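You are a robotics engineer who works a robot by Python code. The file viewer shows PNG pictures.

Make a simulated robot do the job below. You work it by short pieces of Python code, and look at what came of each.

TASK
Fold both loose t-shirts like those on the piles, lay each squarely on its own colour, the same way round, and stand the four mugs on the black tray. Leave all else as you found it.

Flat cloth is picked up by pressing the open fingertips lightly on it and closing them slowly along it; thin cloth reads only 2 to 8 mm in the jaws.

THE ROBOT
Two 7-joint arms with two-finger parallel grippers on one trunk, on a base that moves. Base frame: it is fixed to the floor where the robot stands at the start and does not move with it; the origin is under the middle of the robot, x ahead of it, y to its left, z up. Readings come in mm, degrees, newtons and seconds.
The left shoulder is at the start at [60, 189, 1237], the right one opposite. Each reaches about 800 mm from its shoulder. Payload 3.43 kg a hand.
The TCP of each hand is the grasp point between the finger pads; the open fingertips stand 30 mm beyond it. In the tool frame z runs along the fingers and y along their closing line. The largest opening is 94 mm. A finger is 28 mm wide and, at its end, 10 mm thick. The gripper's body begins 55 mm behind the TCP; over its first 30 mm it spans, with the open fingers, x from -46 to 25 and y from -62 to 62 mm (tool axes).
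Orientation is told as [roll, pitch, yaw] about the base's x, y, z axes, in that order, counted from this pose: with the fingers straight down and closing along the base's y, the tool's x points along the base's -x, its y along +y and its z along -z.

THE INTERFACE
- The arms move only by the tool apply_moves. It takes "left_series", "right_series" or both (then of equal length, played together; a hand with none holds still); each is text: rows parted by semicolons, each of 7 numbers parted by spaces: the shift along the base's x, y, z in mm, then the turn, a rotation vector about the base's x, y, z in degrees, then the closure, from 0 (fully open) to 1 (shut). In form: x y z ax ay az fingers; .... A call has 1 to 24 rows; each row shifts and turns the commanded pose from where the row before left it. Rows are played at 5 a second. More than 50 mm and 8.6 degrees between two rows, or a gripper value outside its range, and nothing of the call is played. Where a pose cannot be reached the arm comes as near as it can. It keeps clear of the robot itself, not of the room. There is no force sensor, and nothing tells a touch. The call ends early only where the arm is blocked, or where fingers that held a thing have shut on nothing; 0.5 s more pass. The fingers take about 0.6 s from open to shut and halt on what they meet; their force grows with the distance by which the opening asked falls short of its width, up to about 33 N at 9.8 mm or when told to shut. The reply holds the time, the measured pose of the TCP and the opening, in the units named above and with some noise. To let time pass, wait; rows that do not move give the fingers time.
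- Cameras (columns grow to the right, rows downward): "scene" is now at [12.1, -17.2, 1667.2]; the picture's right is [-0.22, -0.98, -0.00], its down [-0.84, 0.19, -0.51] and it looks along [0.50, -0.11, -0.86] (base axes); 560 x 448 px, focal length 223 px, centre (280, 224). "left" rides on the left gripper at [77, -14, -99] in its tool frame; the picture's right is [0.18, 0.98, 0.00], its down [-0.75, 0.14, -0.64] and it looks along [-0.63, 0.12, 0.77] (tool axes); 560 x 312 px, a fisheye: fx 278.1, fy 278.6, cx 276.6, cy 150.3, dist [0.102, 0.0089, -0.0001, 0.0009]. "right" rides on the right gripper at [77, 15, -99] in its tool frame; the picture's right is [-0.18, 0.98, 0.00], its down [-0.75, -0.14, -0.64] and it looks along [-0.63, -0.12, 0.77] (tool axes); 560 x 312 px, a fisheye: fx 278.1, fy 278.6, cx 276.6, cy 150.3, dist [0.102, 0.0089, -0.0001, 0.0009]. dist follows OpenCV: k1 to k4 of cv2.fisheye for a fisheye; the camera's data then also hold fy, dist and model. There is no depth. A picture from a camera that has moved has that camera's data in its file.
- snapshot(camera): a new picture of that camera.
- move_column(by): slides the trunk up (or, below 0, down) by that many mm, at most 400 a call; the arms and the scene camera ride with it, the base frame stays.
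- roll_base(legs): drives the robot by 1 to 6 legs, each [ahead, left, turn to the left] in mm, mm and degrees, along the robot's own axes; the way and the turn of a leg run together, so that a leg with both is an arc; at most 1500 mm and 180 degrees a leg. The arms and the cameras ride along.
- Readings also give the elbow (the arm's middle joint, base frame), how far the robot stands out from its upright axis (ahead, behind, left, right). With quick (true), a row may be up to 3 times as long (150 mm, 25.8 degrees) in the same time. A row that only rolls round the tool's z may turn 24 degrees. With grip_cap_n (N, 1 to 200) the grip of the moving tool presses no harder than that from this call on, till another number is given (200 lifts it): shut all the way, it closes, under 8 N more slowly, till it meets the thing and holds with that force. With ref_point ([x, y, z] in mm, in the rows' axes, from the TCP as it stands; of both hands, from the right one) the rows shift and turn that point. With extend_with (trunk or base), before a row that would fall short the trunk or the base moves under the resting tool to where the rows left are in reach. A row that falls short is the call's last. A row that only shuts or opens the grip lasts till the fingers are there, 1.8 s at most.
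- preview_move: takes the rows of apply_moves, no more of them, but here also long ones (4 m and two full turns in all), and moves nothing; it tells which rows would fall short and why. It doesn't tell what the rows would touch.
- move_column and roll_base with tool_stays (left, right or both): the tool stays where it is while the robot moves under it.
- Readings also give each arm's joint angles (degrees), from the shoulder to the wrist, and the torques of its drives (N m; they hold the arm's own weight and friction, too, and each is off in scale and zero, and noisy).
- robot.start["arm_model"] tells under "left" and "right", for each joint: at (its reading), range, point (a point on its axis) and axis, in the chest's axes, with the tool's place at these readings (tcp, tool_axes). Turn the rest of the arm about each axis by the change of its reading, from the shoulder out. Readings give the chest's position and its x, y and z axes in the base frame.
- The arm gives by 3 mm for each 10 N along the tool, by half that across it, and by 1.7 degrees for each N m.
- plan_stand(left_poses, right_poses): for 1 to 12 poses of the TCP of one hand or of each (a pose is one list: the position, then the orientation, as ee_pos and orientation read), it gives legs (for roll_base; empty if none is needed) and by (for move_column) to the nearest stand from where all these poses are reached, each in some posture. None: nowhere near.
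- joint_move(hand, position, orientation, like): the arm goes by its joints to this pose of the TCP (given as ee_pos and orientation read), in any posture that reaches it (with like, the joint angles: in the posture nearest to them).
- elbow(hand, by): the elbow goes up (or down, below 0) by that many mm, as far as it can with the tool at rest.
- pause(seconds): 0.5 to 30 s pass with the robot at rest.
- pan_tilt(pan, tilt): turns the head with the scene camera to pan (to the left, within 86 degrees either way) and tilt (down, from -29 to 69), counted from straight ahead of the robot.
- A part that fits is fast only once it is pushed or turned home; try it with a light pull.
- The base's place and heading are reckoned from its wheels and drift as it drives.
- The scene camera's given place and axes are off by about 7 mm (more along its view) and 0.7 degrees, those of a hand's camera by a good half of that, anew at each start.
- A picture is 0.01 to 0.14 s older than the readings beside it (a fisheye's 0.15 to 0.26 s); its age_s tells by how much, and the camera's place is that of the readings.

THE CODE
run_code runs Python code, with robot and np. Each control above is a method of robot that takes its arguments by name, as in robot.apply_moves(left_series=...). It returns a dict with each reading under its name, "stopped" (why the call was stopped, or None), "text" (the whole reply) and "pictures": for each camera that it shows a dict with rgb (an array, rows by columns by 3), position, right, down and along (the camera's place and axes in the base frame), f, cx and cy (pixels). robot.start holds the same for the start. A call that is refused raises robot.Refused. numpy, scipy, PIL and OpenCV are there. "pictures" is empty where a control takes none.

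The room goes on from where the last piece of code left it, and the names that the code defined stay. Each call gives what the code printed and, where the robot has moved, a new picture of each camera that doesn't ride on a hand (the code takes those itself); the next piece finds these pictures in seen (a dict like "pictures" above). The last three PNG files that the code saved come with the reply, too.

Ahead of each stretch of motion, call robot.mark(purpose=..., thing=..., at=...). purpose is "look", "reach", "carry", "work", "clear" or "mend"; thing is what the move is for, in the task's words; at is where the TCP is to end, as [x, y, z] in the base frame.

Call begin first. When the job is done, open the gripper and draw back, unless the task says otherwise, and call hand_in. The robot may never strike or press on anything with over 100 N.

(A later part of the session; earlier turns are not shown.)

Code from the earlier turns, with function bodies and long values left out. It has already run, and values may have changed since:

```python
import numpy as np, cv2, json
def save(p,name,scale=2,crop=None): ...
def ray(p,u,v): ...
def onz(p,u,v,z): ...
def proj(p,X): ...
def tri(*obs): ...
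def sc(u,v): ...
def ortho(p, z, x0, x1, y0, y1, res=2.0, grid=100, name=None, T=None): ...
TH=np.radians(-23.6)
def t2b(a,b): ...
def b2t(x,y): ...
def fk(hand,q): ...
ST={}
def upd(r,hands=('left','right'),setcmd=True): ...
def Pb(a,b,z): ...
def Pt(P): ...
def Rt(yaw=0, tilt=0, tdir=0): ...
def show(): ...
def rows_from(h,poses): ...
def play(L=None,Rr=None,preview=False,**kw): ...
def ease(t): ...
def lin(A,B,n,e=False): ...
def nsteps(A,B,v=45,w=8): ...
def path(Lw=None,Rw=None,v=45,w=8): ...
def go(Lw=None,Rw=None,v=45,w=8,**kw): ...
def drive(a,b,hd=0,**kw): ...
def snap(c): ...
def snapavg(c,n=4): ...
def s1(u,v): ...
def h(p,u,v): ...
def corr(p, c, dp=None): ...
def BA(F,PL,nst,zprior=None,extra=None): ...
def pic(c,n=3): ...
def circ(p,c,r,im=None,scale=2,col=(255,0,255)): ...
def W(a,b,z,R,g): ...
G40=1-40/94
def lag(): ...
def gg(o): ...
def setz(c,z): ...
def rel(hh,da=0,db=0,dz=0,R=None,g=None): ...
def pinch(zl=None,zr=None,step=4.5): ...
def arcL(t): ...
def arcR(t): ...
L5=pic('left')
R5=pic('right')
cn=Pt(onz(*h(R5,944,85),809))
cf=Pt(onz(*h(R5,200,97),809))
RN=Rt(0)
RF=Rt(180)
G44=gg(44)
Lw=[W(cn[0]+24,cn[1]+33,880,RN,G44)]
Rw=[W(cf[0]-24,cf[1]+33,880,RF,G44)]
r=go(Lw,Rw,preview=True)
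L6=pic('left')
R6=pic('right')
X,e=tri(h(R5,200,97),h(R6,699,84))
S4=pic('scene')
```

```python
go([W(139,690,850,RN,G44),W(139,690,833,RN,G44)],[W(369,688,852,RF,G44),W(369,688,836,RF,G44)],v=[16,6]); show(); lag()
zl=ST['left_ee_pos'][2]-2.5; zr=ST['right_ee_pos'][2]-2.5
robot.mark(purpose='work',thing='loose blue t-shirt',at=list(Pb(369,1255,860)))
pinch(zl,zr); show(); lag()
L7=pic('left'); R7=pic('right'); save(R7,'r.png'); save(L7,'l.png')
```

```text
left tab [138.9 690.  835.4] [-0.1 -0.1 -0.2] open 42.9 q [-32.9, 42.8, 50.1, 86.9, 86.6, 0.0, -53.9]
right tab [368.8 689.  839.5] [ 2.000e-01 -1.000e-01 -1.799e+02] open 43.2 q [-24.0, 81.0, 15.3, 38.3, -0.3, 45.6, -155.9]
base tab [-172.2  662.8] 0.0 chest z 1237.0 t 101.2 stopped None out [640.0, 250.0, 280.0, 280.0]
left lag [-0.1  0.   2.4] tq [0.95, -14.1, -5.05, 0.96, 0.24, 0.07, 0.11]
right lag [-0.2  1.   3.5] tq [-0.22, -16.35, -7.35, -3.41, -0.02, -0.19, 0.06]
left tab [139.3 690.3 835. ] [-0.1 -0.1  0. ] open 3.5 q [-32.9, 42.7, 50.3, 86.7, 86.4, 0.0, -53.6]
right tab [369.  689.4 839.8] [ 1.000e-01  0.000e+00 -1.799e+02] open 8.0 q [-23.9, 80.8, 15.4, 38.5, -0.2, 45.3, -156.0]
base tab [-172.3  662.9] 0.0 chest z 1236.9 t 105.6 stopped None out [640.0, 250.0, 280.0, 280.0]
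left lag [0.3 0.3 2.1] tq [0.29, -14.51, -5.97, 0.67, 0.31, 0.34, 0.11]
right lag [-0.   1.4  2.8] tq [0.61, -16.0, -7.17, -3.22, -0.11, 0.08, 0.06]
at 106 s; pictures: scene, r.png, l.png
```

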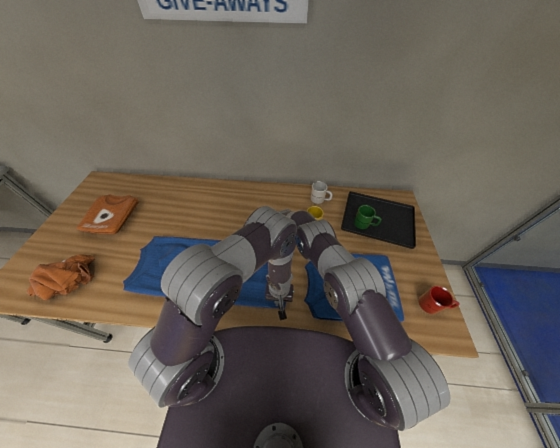

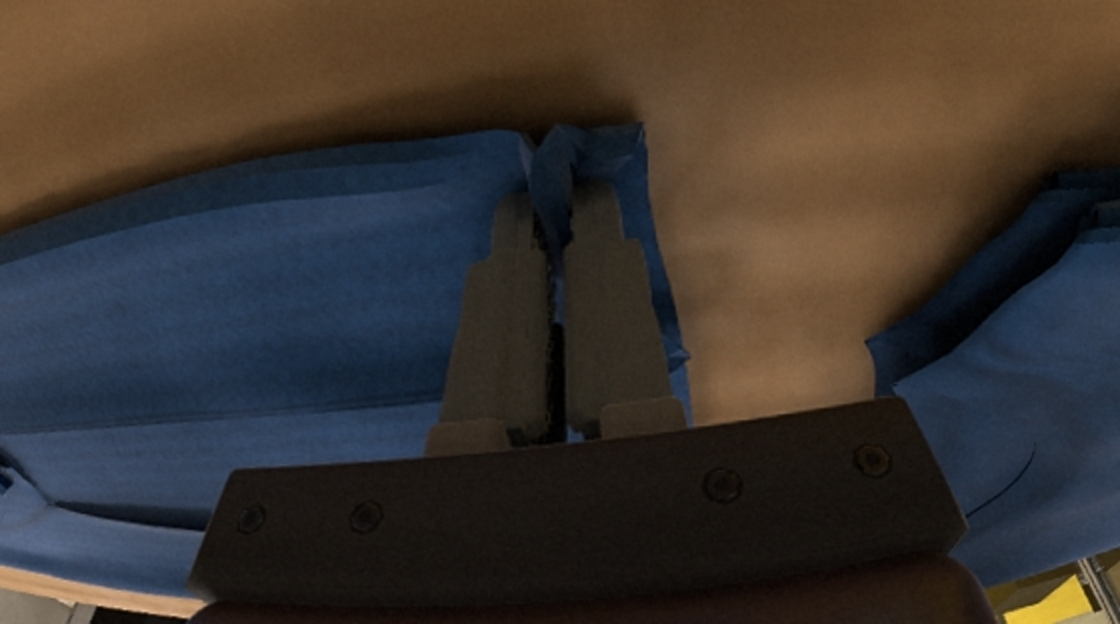

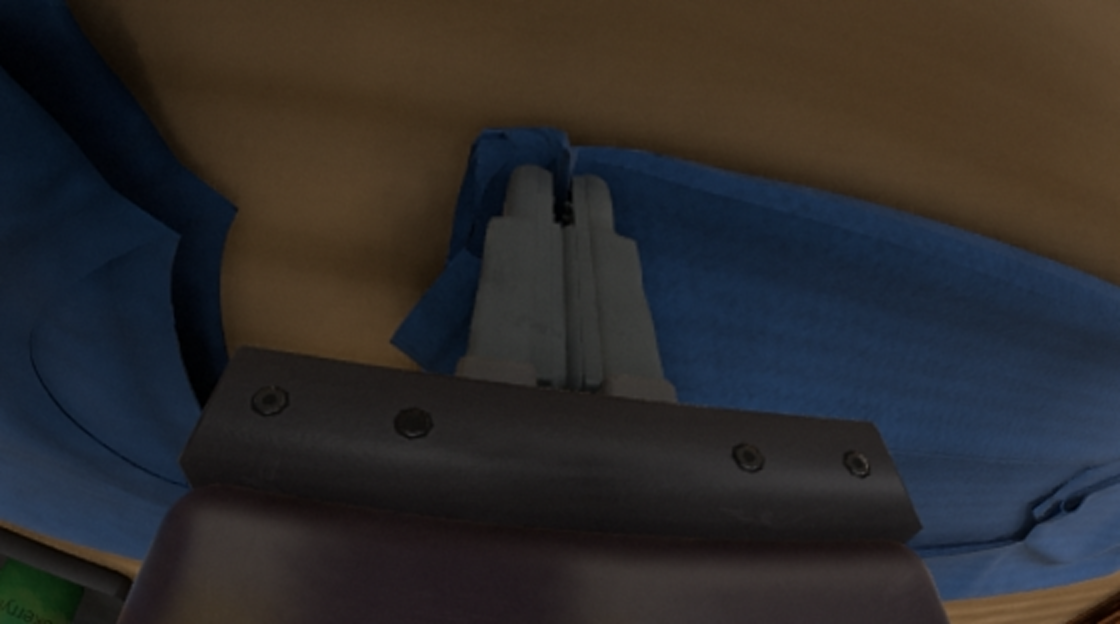

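```python
go([W(139,698,865,RN,1),W(139,735,935,RN,1)],[W(369,697,868,RF,1),W(369,734,938,RF,1)],v=[15,27]); show()
L7=pic('left'); R7=pic('right'); save(R7,'r.png'); save(L7,'l.png')
S4=pic('scene'); ortho(S4,805,-50,650,500,1500,0.8,100,'o3.png',T=t2b);
```

```text
left tab [139.2 735.7 934.1] [-0.1  0.   0. ] open 3.5 q [-25.1, 31.9, 32.0, 115.9, 80.5, 0.0, -55.4]
right tab [368.2 735.5 937.3] [   0.2   -0.2 -179.9] open 7.8 q [-28.4, 68.8, 14.4, 43.8, -0.2, 53.1, -151.5]
base tab [-172.2  662.8] 0.0 chest z 1236.8 t 107.4 stopped None out [640.0, 250.0, 280.0, 280.0]
at 108 s; pictures: scene, r.png, l.png, o3.png
```

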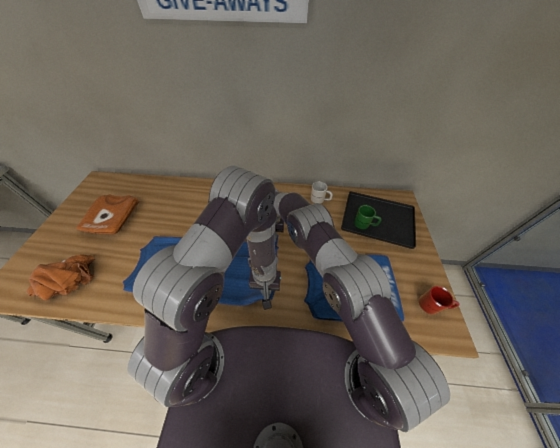

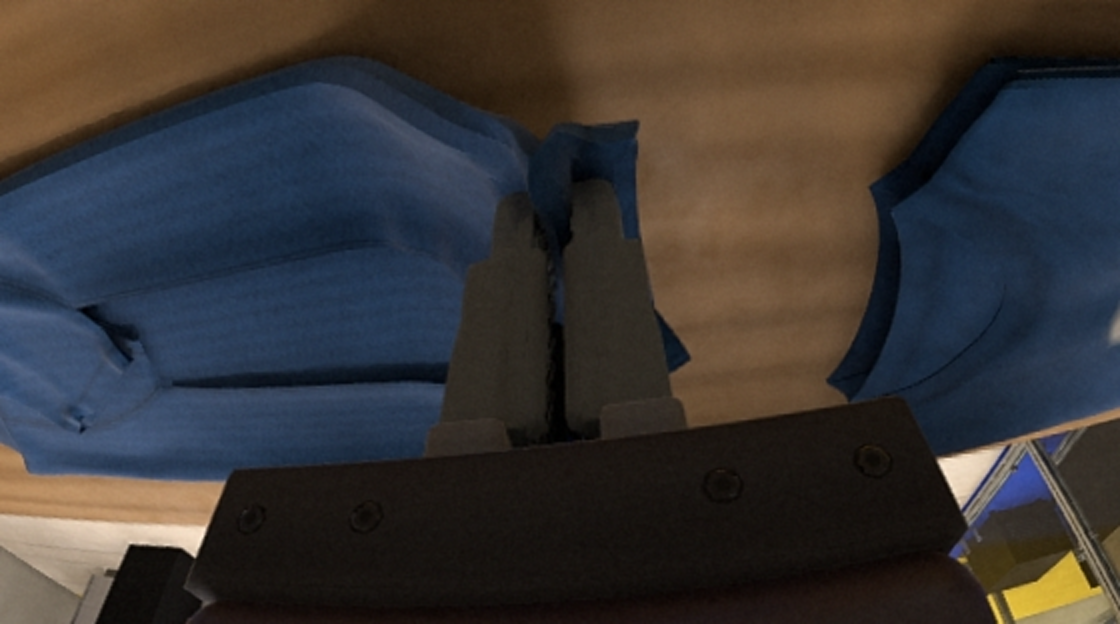

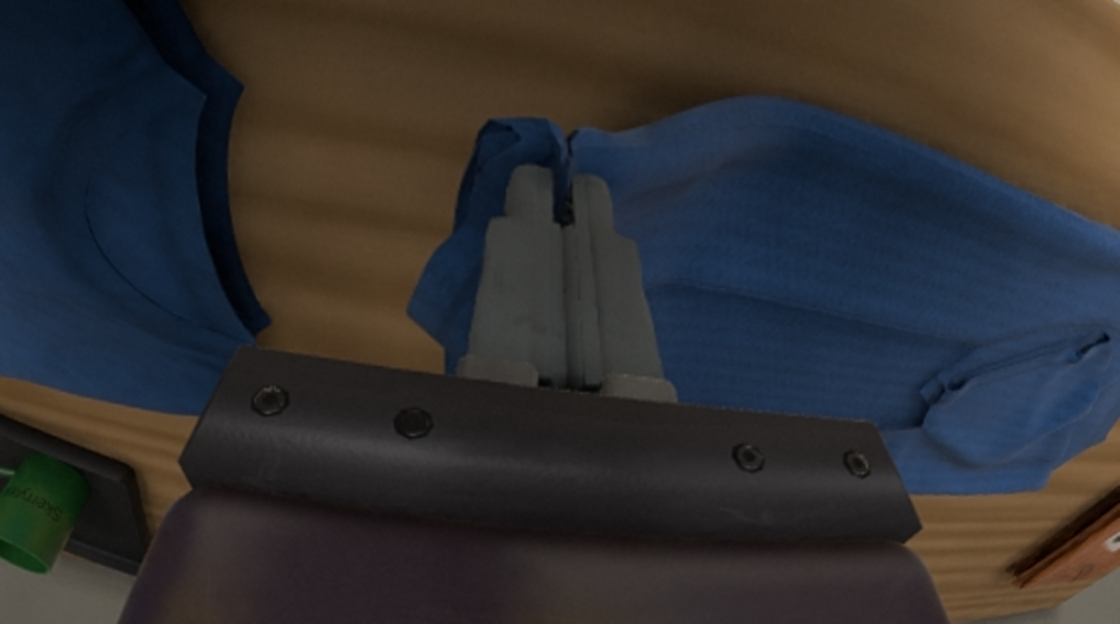

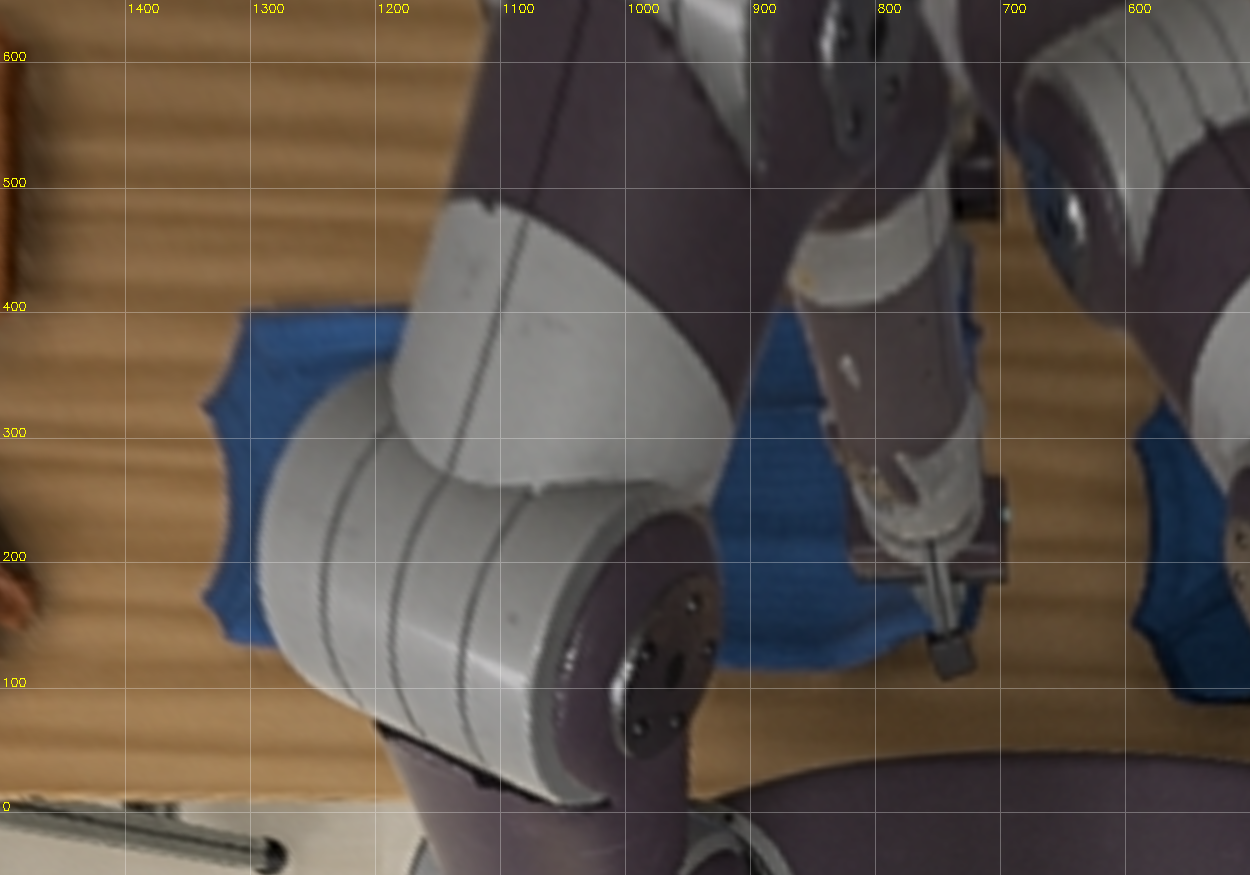

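```python
drive(-165,790,22,tool_stays='both'); show()
Lw=[W(141,815,1015,RN,1)];Rw=[W(371,815,1018,RF,1)]
r=go(Lw,Rw,v=30,preview=True)
if 'every row' in r['text']:
    go(Lw,Rw,v=30)
    a0,b0=b2t(*ST['robot x, y, heading'][:2]); hd=ST['robot x, y, heading'][2]-np.degrees(TH)
    drive(a0+6,b0+315,hd); show()
L7=pic('left'); R7=pic('right'); save(R7,'r.png'); save(L7,'l.png')
S4=pic('scene'); ortho(S4,805,-50,650,700,1700,0.8,100,'o3.png',T=t2b);
```

```text
left tab [138.8 734.5 934.4] [ 0.3  0.1 -0.2] open 3.5 q [-33.4, 46.3, 8.3, 125.6, 81.8, -0.2, -52.7]
right tab [367.9 734.6 936.8] [   0.    -0.2 -180. ] open 7.8 q [-22.4, 59.9, 21.0, 53.5, 0.1, 45.7, -153.4]
base tab [-171.3  689.6] 4.2 chest z 1236.8 t 109.1 stopped None out [640.0, 250.0, 280.0, 280.0]
right hand would fall short: row 4 (row 4: joint 6 at its end (1 is at the shoulder); short by 27.0 mm and 0.0 degrees; no clear posture reaches the last pose from here; it does with the base 0.0 mm ahead and 100.0 to the left; it does with the tool turned by [14.0, -6.0, 0.0] degrees about the base axes; with extend_with the robot looks for a place from which the rows are in reach)
at 109 s; pictures: scene, r.png, l.png, o3.png
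```

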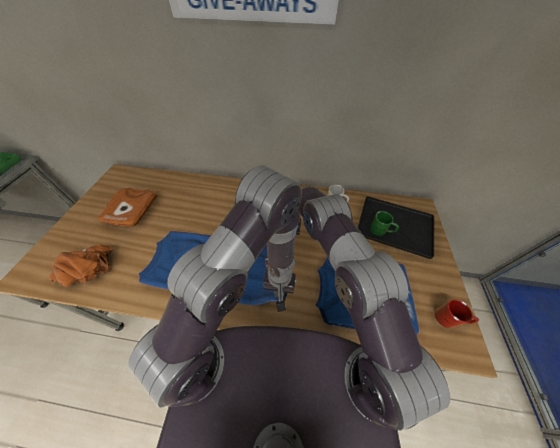

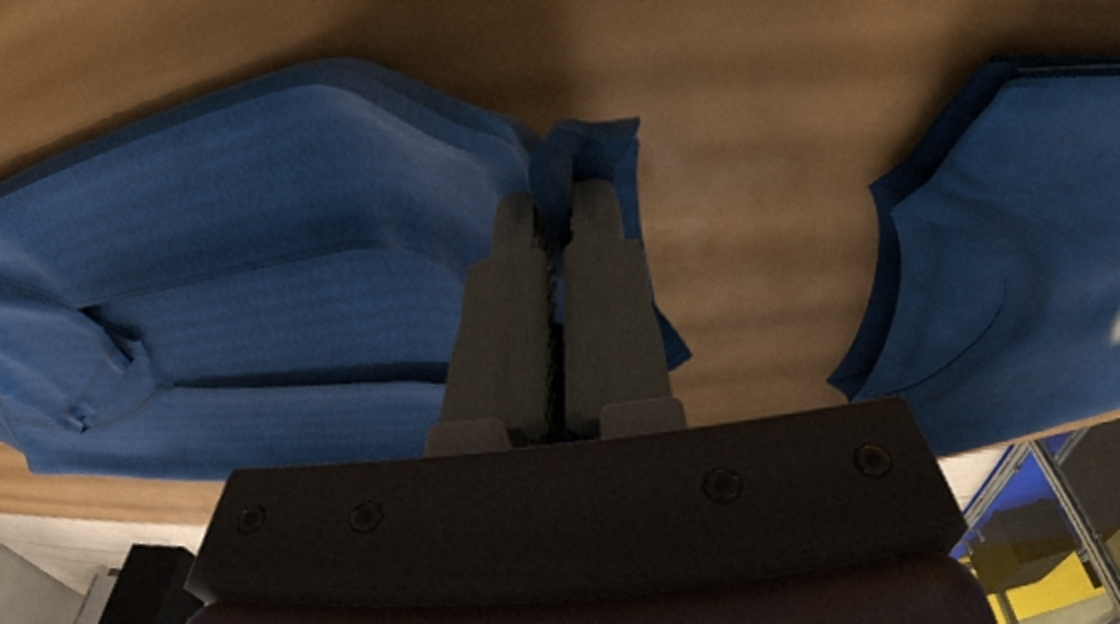

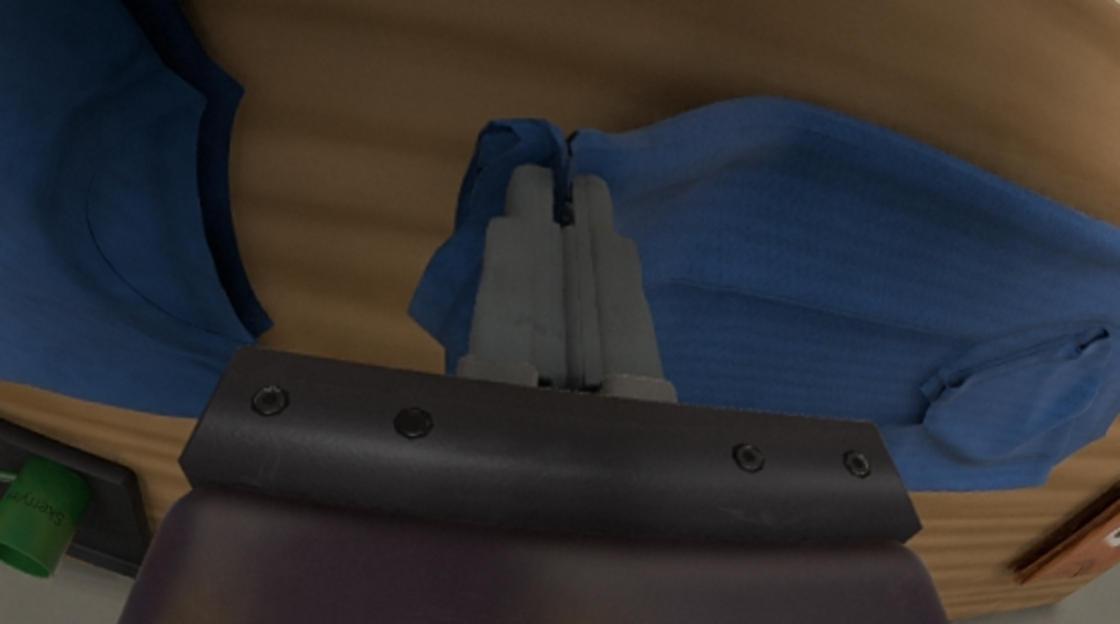

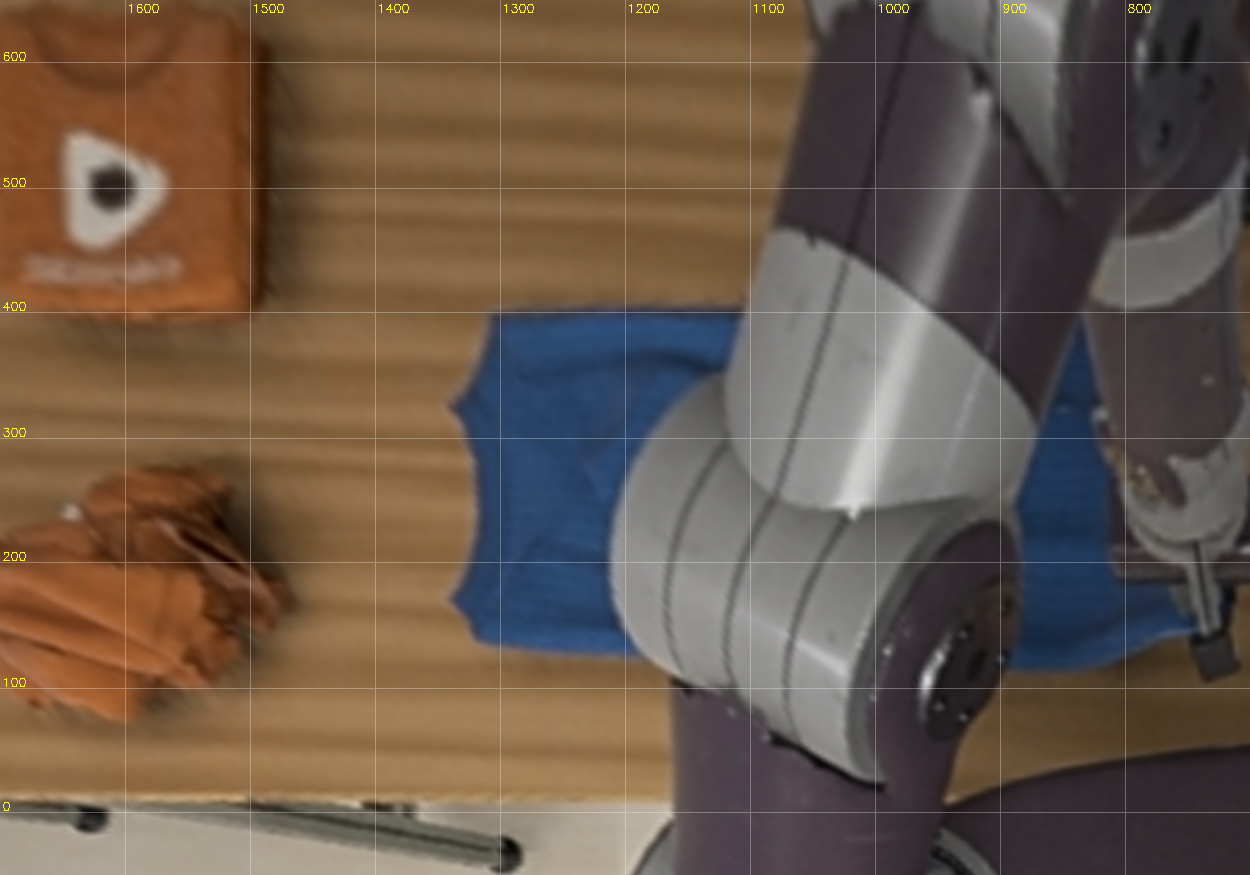

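```python
Lw=[W(141,820,1015,Rt(0,16,-90),1)];Rw=[W(368,815,1015,Rt(180,16,25),1)]
r=go(Lw,Rw,v=30,w=5,preview=True)
if 'every row' in r['text']:
    go(Lw,Rw,v=30,w=5); show()
    a0,b0=b2t(*ST['robot x, y, heading'][:2]); hd=ST['robot x, y, heading'][2]-np.degrees(TH)
    drive(a0+6,b0+305,hd); show()
L7=pic('left'); R7=pic('right'); save(R7,'r.png'); save(L7,'l.png')
S4=pic('scene'); ortho(S4,805,-50,650,700,1700,0.8,100,'o3.png',T=t2b);
```

```text
every row is in reach
left tab [ 141.1  821.6 1014. ] [-15.9   0.1   0.1] open 3.5 q [-4.8, 21.8, 21.6, 129.3, 66.5, 17.3, -64.8]
right tab [ 368.6  815.6 1014.9] [ -7.   14.3 178.9] open 7.8 q [-30.8, 46.3, 24.4, 60.7, -4.9, 32.8, -141.1]
base tab [-171.3  689.5] 4.2 chest z 1237.0 t 110.5 stopped None out [620.0, 250.0, 260.0, 280.0]
left tab [ 148.5 1130.9 1014.3] [-16.    0.1   0.1] open 3.5 q [-4.8, 21.8, 21.5, 129.4, 66.5, 17.3, -64.7]
right tab [ 375.5 1124.9 1014.9] [ -6.9  14.4 179. ] open 7.8 q [-30.9, 46.3, 24.5, 60.8, -5.1, 32.8, -141.0]
base tab [-163.4  995.7] 4.3 chest z 1237.1 t 113.1 stopped None out [610.0, 260.0, 260.0, 280.0]
at 113 s; pictures: scene, r.png, l.png, o3.png
```

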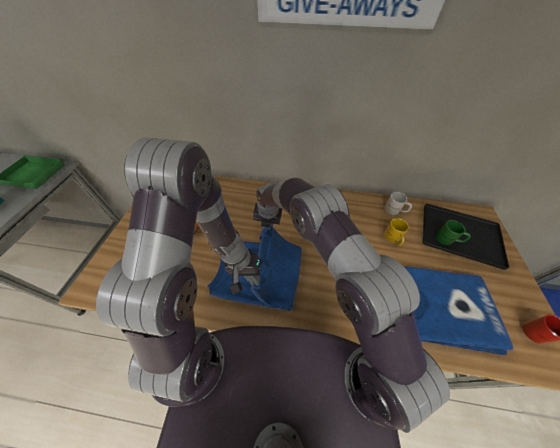

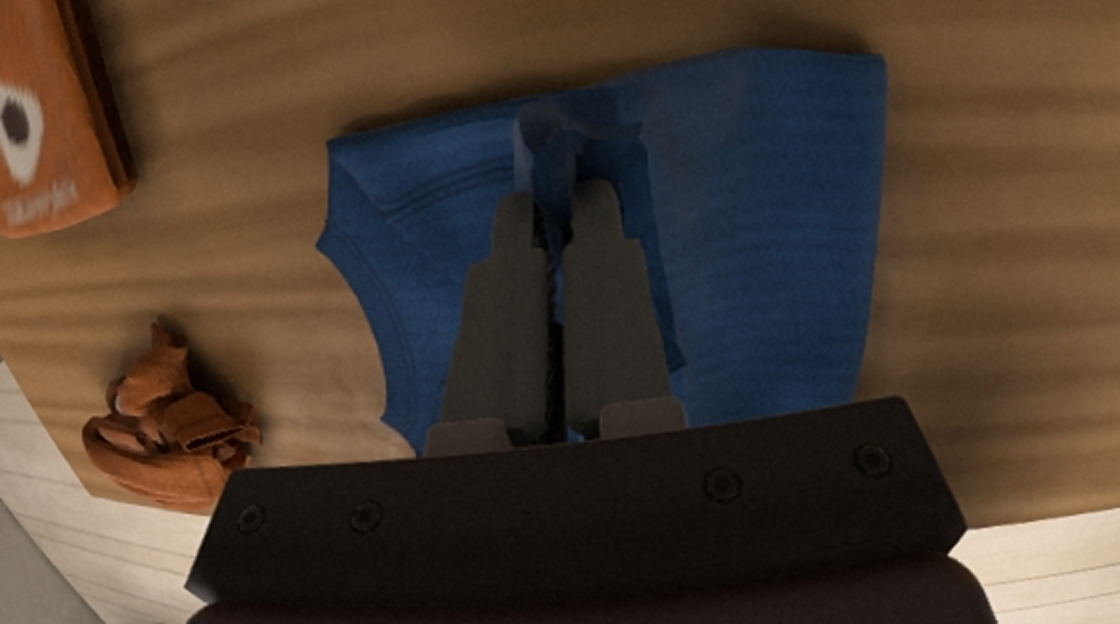

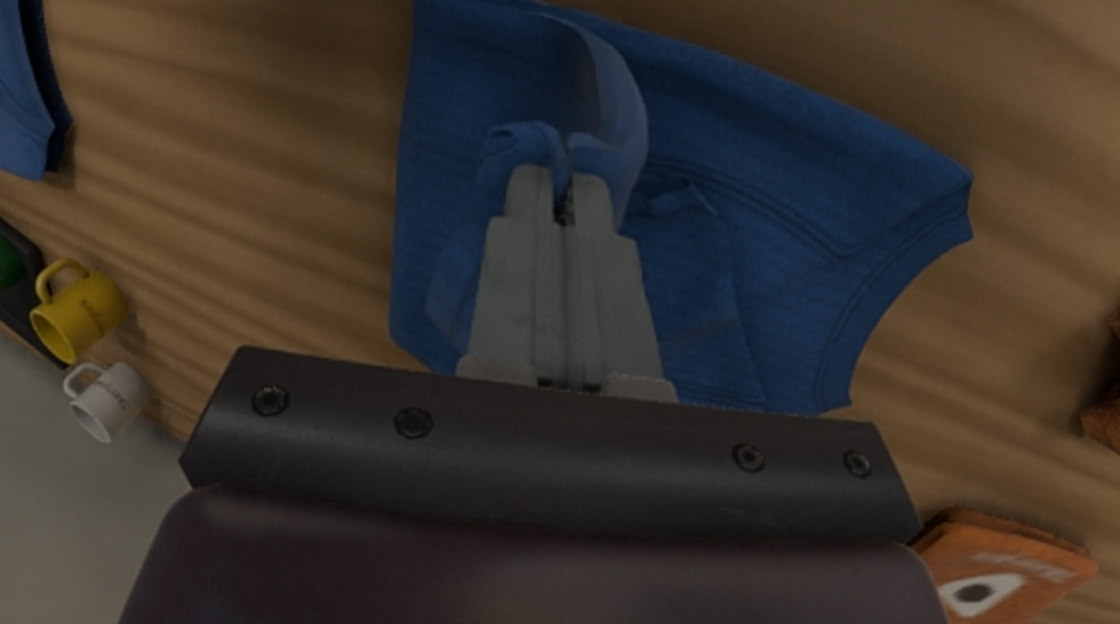

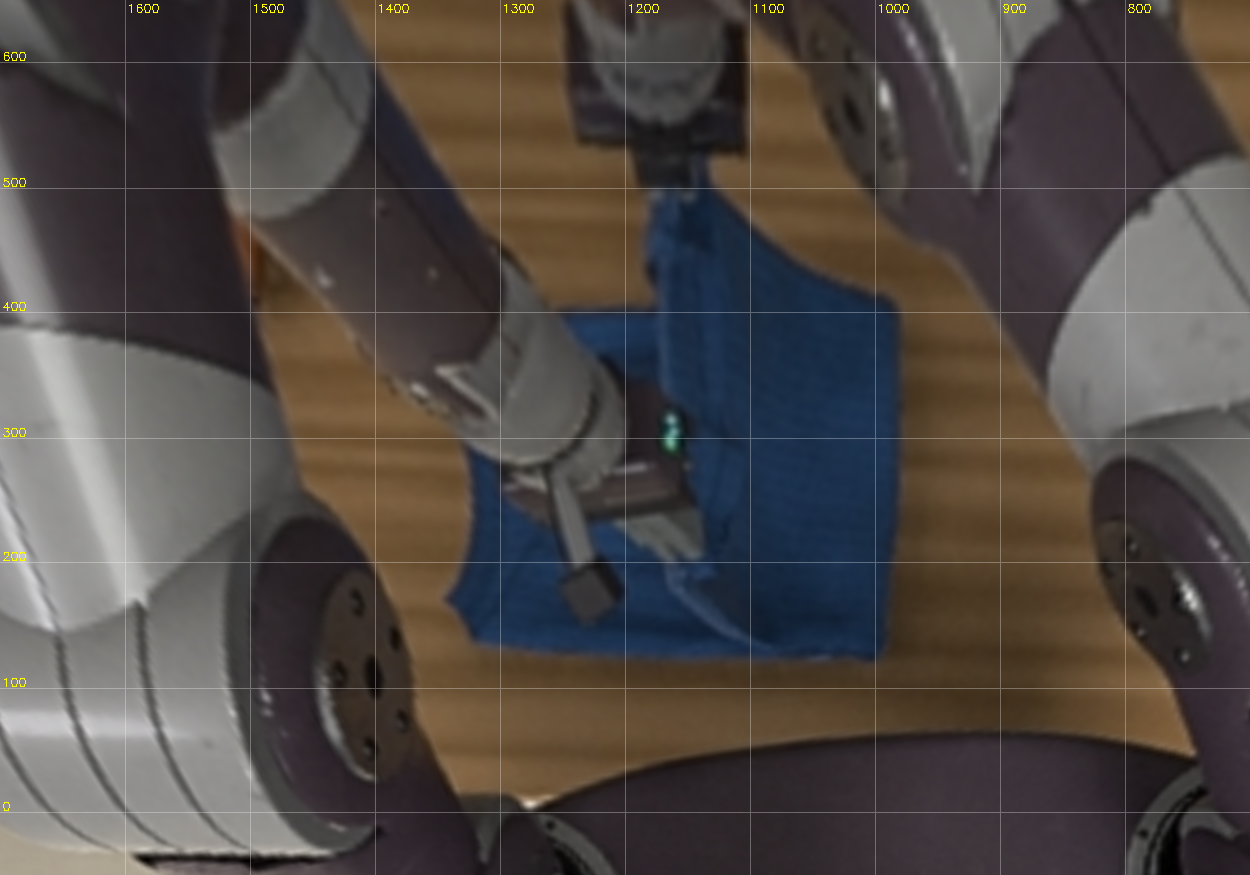

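```python
r=drive(-165,1165,18,tool_stays='both'); show(); print(r['text'][:200] if r['stopped'] else '')
Lw=[W(154,1215,935,Rt(0,22,-90),1),W(156,1275,868,Rt(0,28,-90),1)];Rw=[W(380,1210,937,Rt(180,12,-80),1),W(382,1270,871,Rt(180,24,-90),1)]
r=go(Lw,Rw,v=25,w=5,preview=True)
if 'every row' in r['text']:
    go(Lw,Rw,v=25,w=5); show()
L7=pic('left'); R7=pic('right'); save(R7,'r.png'); save(L7,'l.png')
S4=pic('scene'); ortho(S4,805,-50,650,700,1700,0.8,100,'o3.png',T=t2b);
```

```text
left tab [ 149.  1132.1 1014.9] [-15.7  -0.1   0.6] open 3.5 q [-47.8, 40.5, -0.7, 119.9, 49.0, 17.9, -16.4]
right tab [ 375.9 1126.5 1015. ] [ -7.1  14.2 179.5] open 7.8 q [3.5, 11.7, 59.2, 72.4, 8.5, 21.3, -173.3]
base tab [-164.  1166.3] 18.0 chest z 1234.4 t 117.5 stopped None out [560.0, 260.0, 280.0, 270.0]

right hand would fall short: row 8, 9 (row 8: joint 6 at its end (1 is at the shoulder); short by 10.0 mm and 1.0 degrees; no clear posture reaches the last pose from here; it does with the base 71.0 mm ahead and 71.0 to the left and the trunk moved by -150.0; with extend_with the robot looks for a place from which the rows are in reach)
at 118 s; pictures: scene, r.png, l.png, o3.png
```

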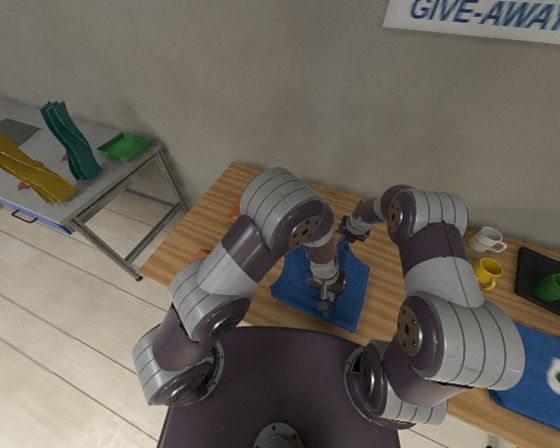

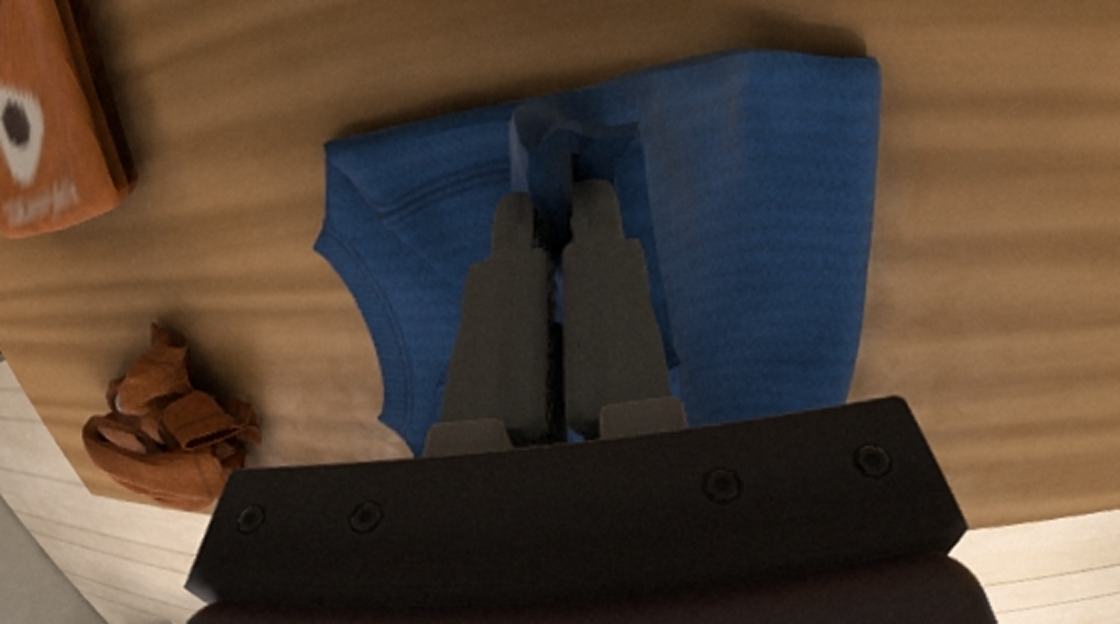

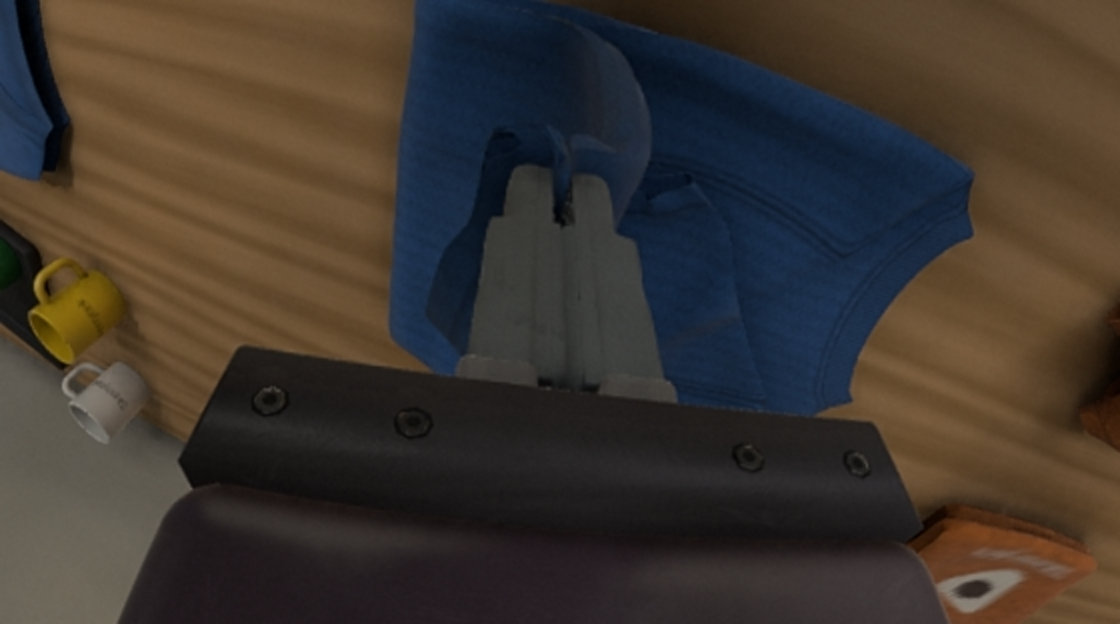

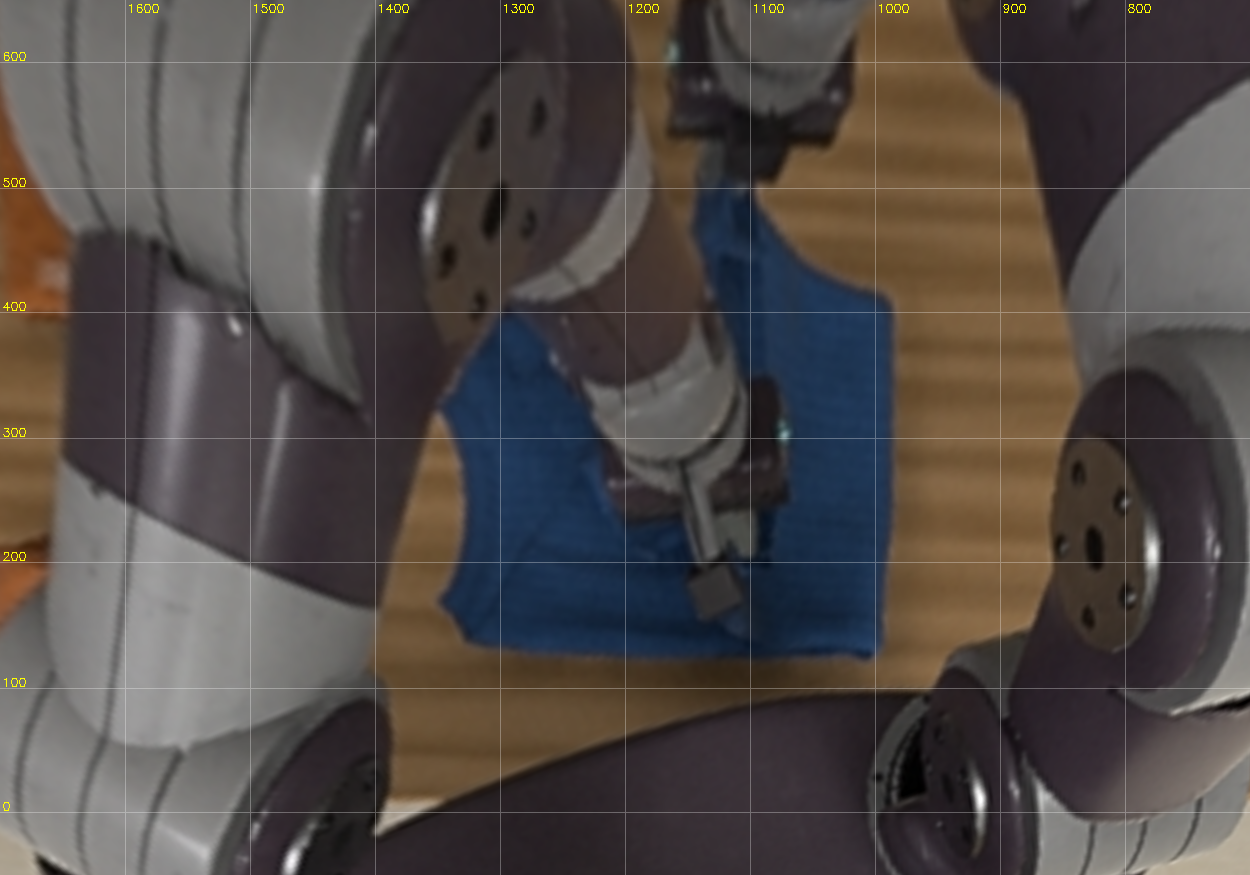

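```python
RLe=Rt(0,25,-90);RRe=Rt(180,12,-60)
Lw=[W(154,1212,938,Rt(0,22,-90),1),W(157,1283,866,RLe,1)];Rw=[W(378,1202,942,Rt(180,12,-20),1),W(378,1273,871,RRe,1)]
r=go(Lw+[W(157,1350,864,RLe,G44)],Rw+[W(376,1338,868,Rt(180,10,0),G44)],v=25,w=5,preview=True)
if 'every row' in r['text']:
    go(Lw,Rw,v=25,w=5); show()
L7=pic('left'); R7=pic('right'); save(R7,'r.png'); save(L7,'l.png')
S4=pic('scene'); ortho(S4,805,-50,650,700,1700,0.8,100,'o3.png',T=t2b);
```

```text
every row is in reach
left tab [ 157.1 1284.3  865.8] [-25.1   0.1  -0.2] open 3.5 q [-17.2, 49.2, 34.0, 96.0, 87.4, 25.1, -88.4]
right tab [ 376.7 1274.3  870.9] [  10.4    6.2 -179.5] open 7.7 q [-19.2, 62.6, 37.2, 37.2, -17.1, 45.6, -130.3]
base tab [-164.  1166.2] 18.0 chest z 1234.3 t 120.0 stopped None out [630.0, 260.0, 270.0, 270.0]
at 120 s; pictures: scene, r.png, l.png, o3.png
```

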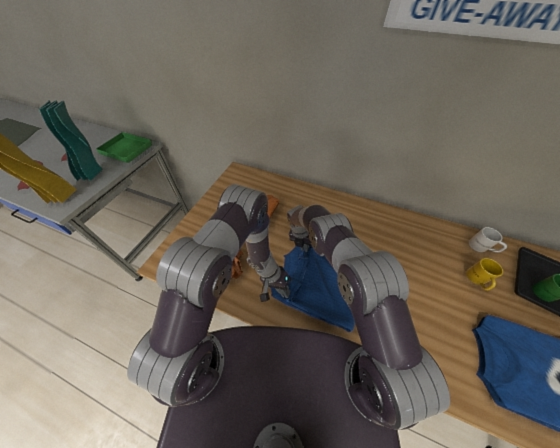

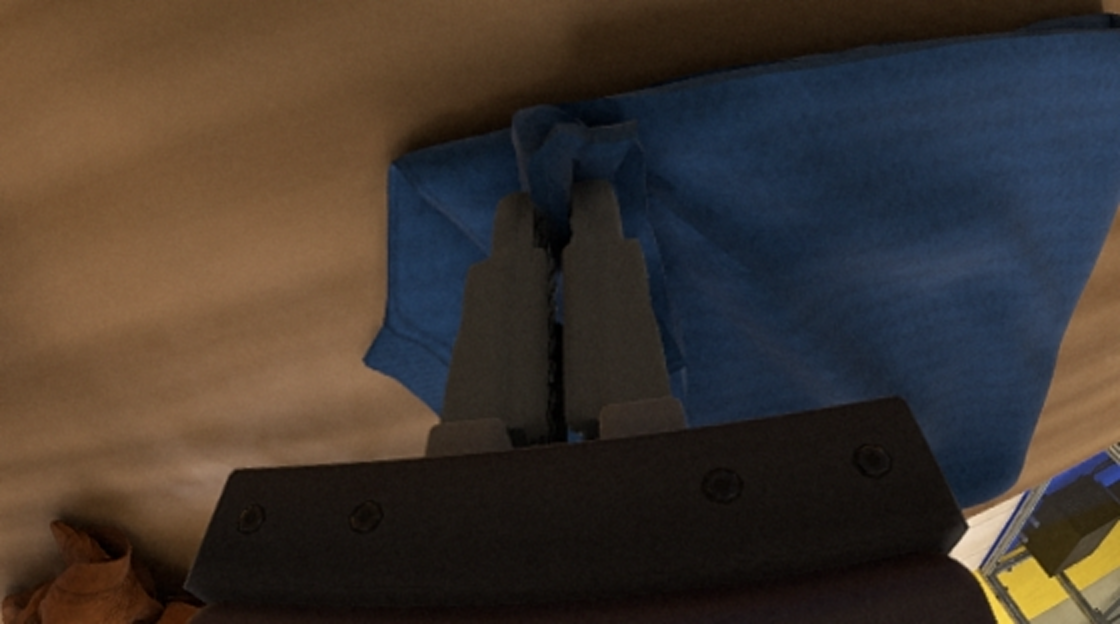

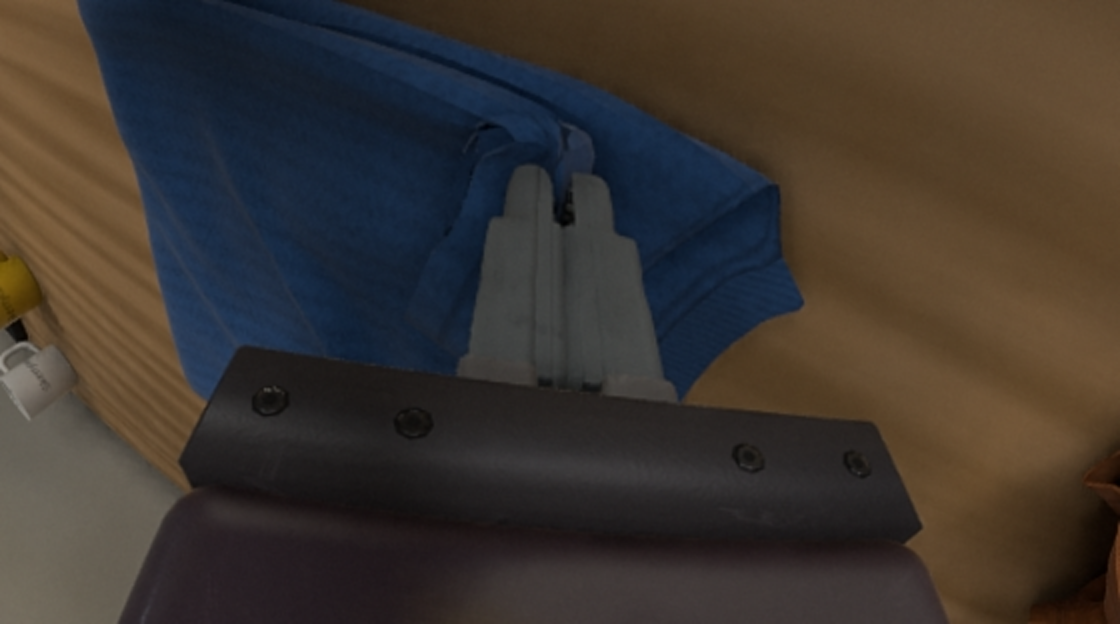

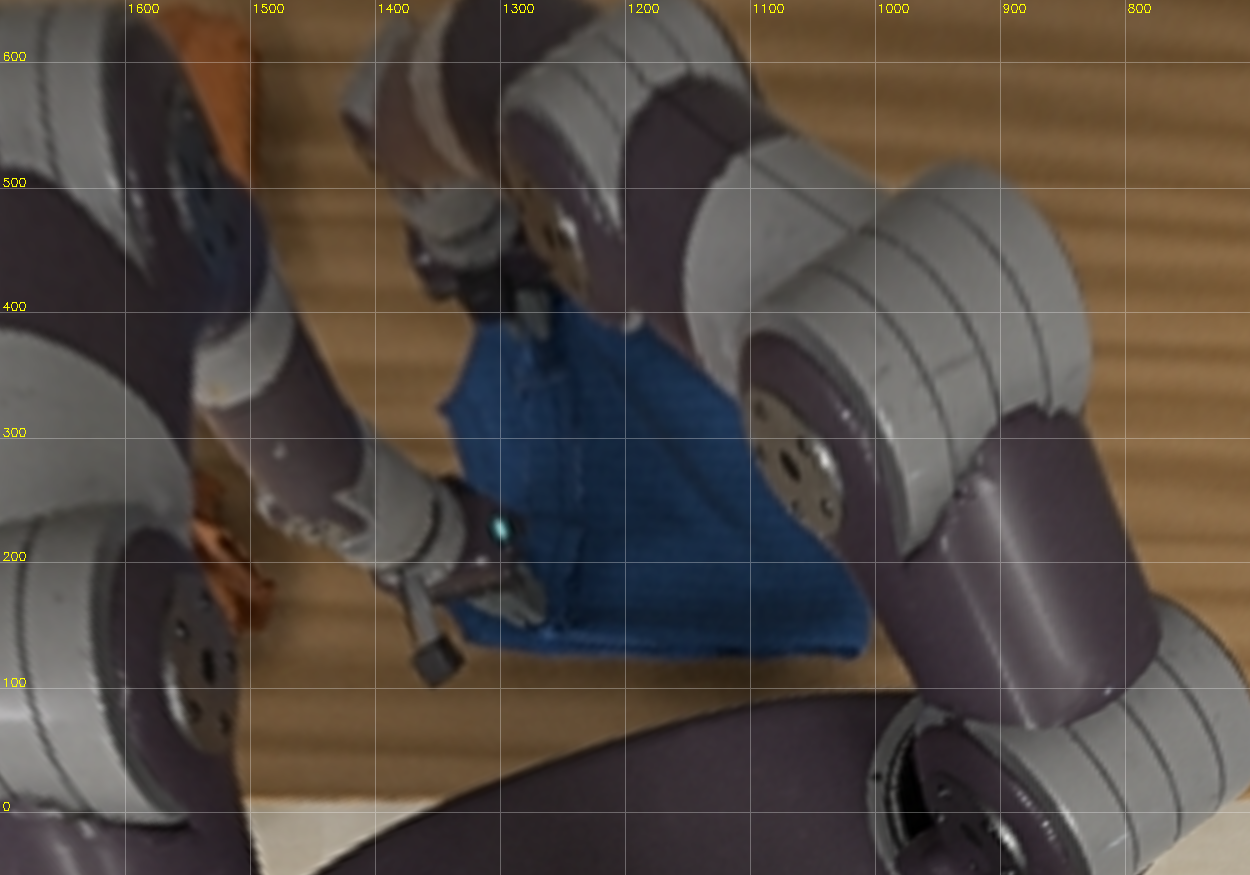

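```python
go([W(156,1268,855,RLe,1)],[W(378,1262,860,RRe,1)],v=10)
robot.mark(purpose='clear',thing='loose blue t-shirt',at=list(Pb(378,1320,895)))
Lw=[W(156,1274,854,RLe,G44),W(156,1288,853,RLe,G44),W(156,1345,852,Rt(0,10,-90),G44),W(158,1335,895,RN,G44)]
Rw=[W(378,1268,859,RRe,G44),W(378,1282,858,Rt(180,9,-50),G44),W(376,1338,856,Rt(180,6,0),G44),W(378,1325,895,Rt(180,3,0),G44)]
r=go(Lw,Rw,v=[4,8,15,25],preview=True)
if 'every row' in r['text']:
    go(Lw,Rw,v=[4,8,15,25]); show()
L7=pic('left'); R7=pic('right'); save(R7,'r.png'); save(L7,'l.png')
S4=pic('scene'); ortho(S4,805,-50,650,700,1700,0.8,100,'o3.png',T=t2b);
```

```text
every row is in reach
left tab [ 157.6 1335.9  895.2] [-0.1  0.2  0. ] open 43.5 q [-23.3, 56.7, 3.0, 120.3, 78.2, 0.1, -72.9]
right tab [ 377.2 1326.5  895.9] [  0.2   3.1 179.9] open 43.5 q [-19.8, 63.2, 32.3, 36.4, -3.0, 45.8, -139.9]
base tab [-164.  1166.2] 18.0 chest z 1234.3 t 123.8 stopped None out [650.0, 260.0, 280.0, 270.0]
at 124 s; pictures: scene, r.png, l.png, o3.png
```

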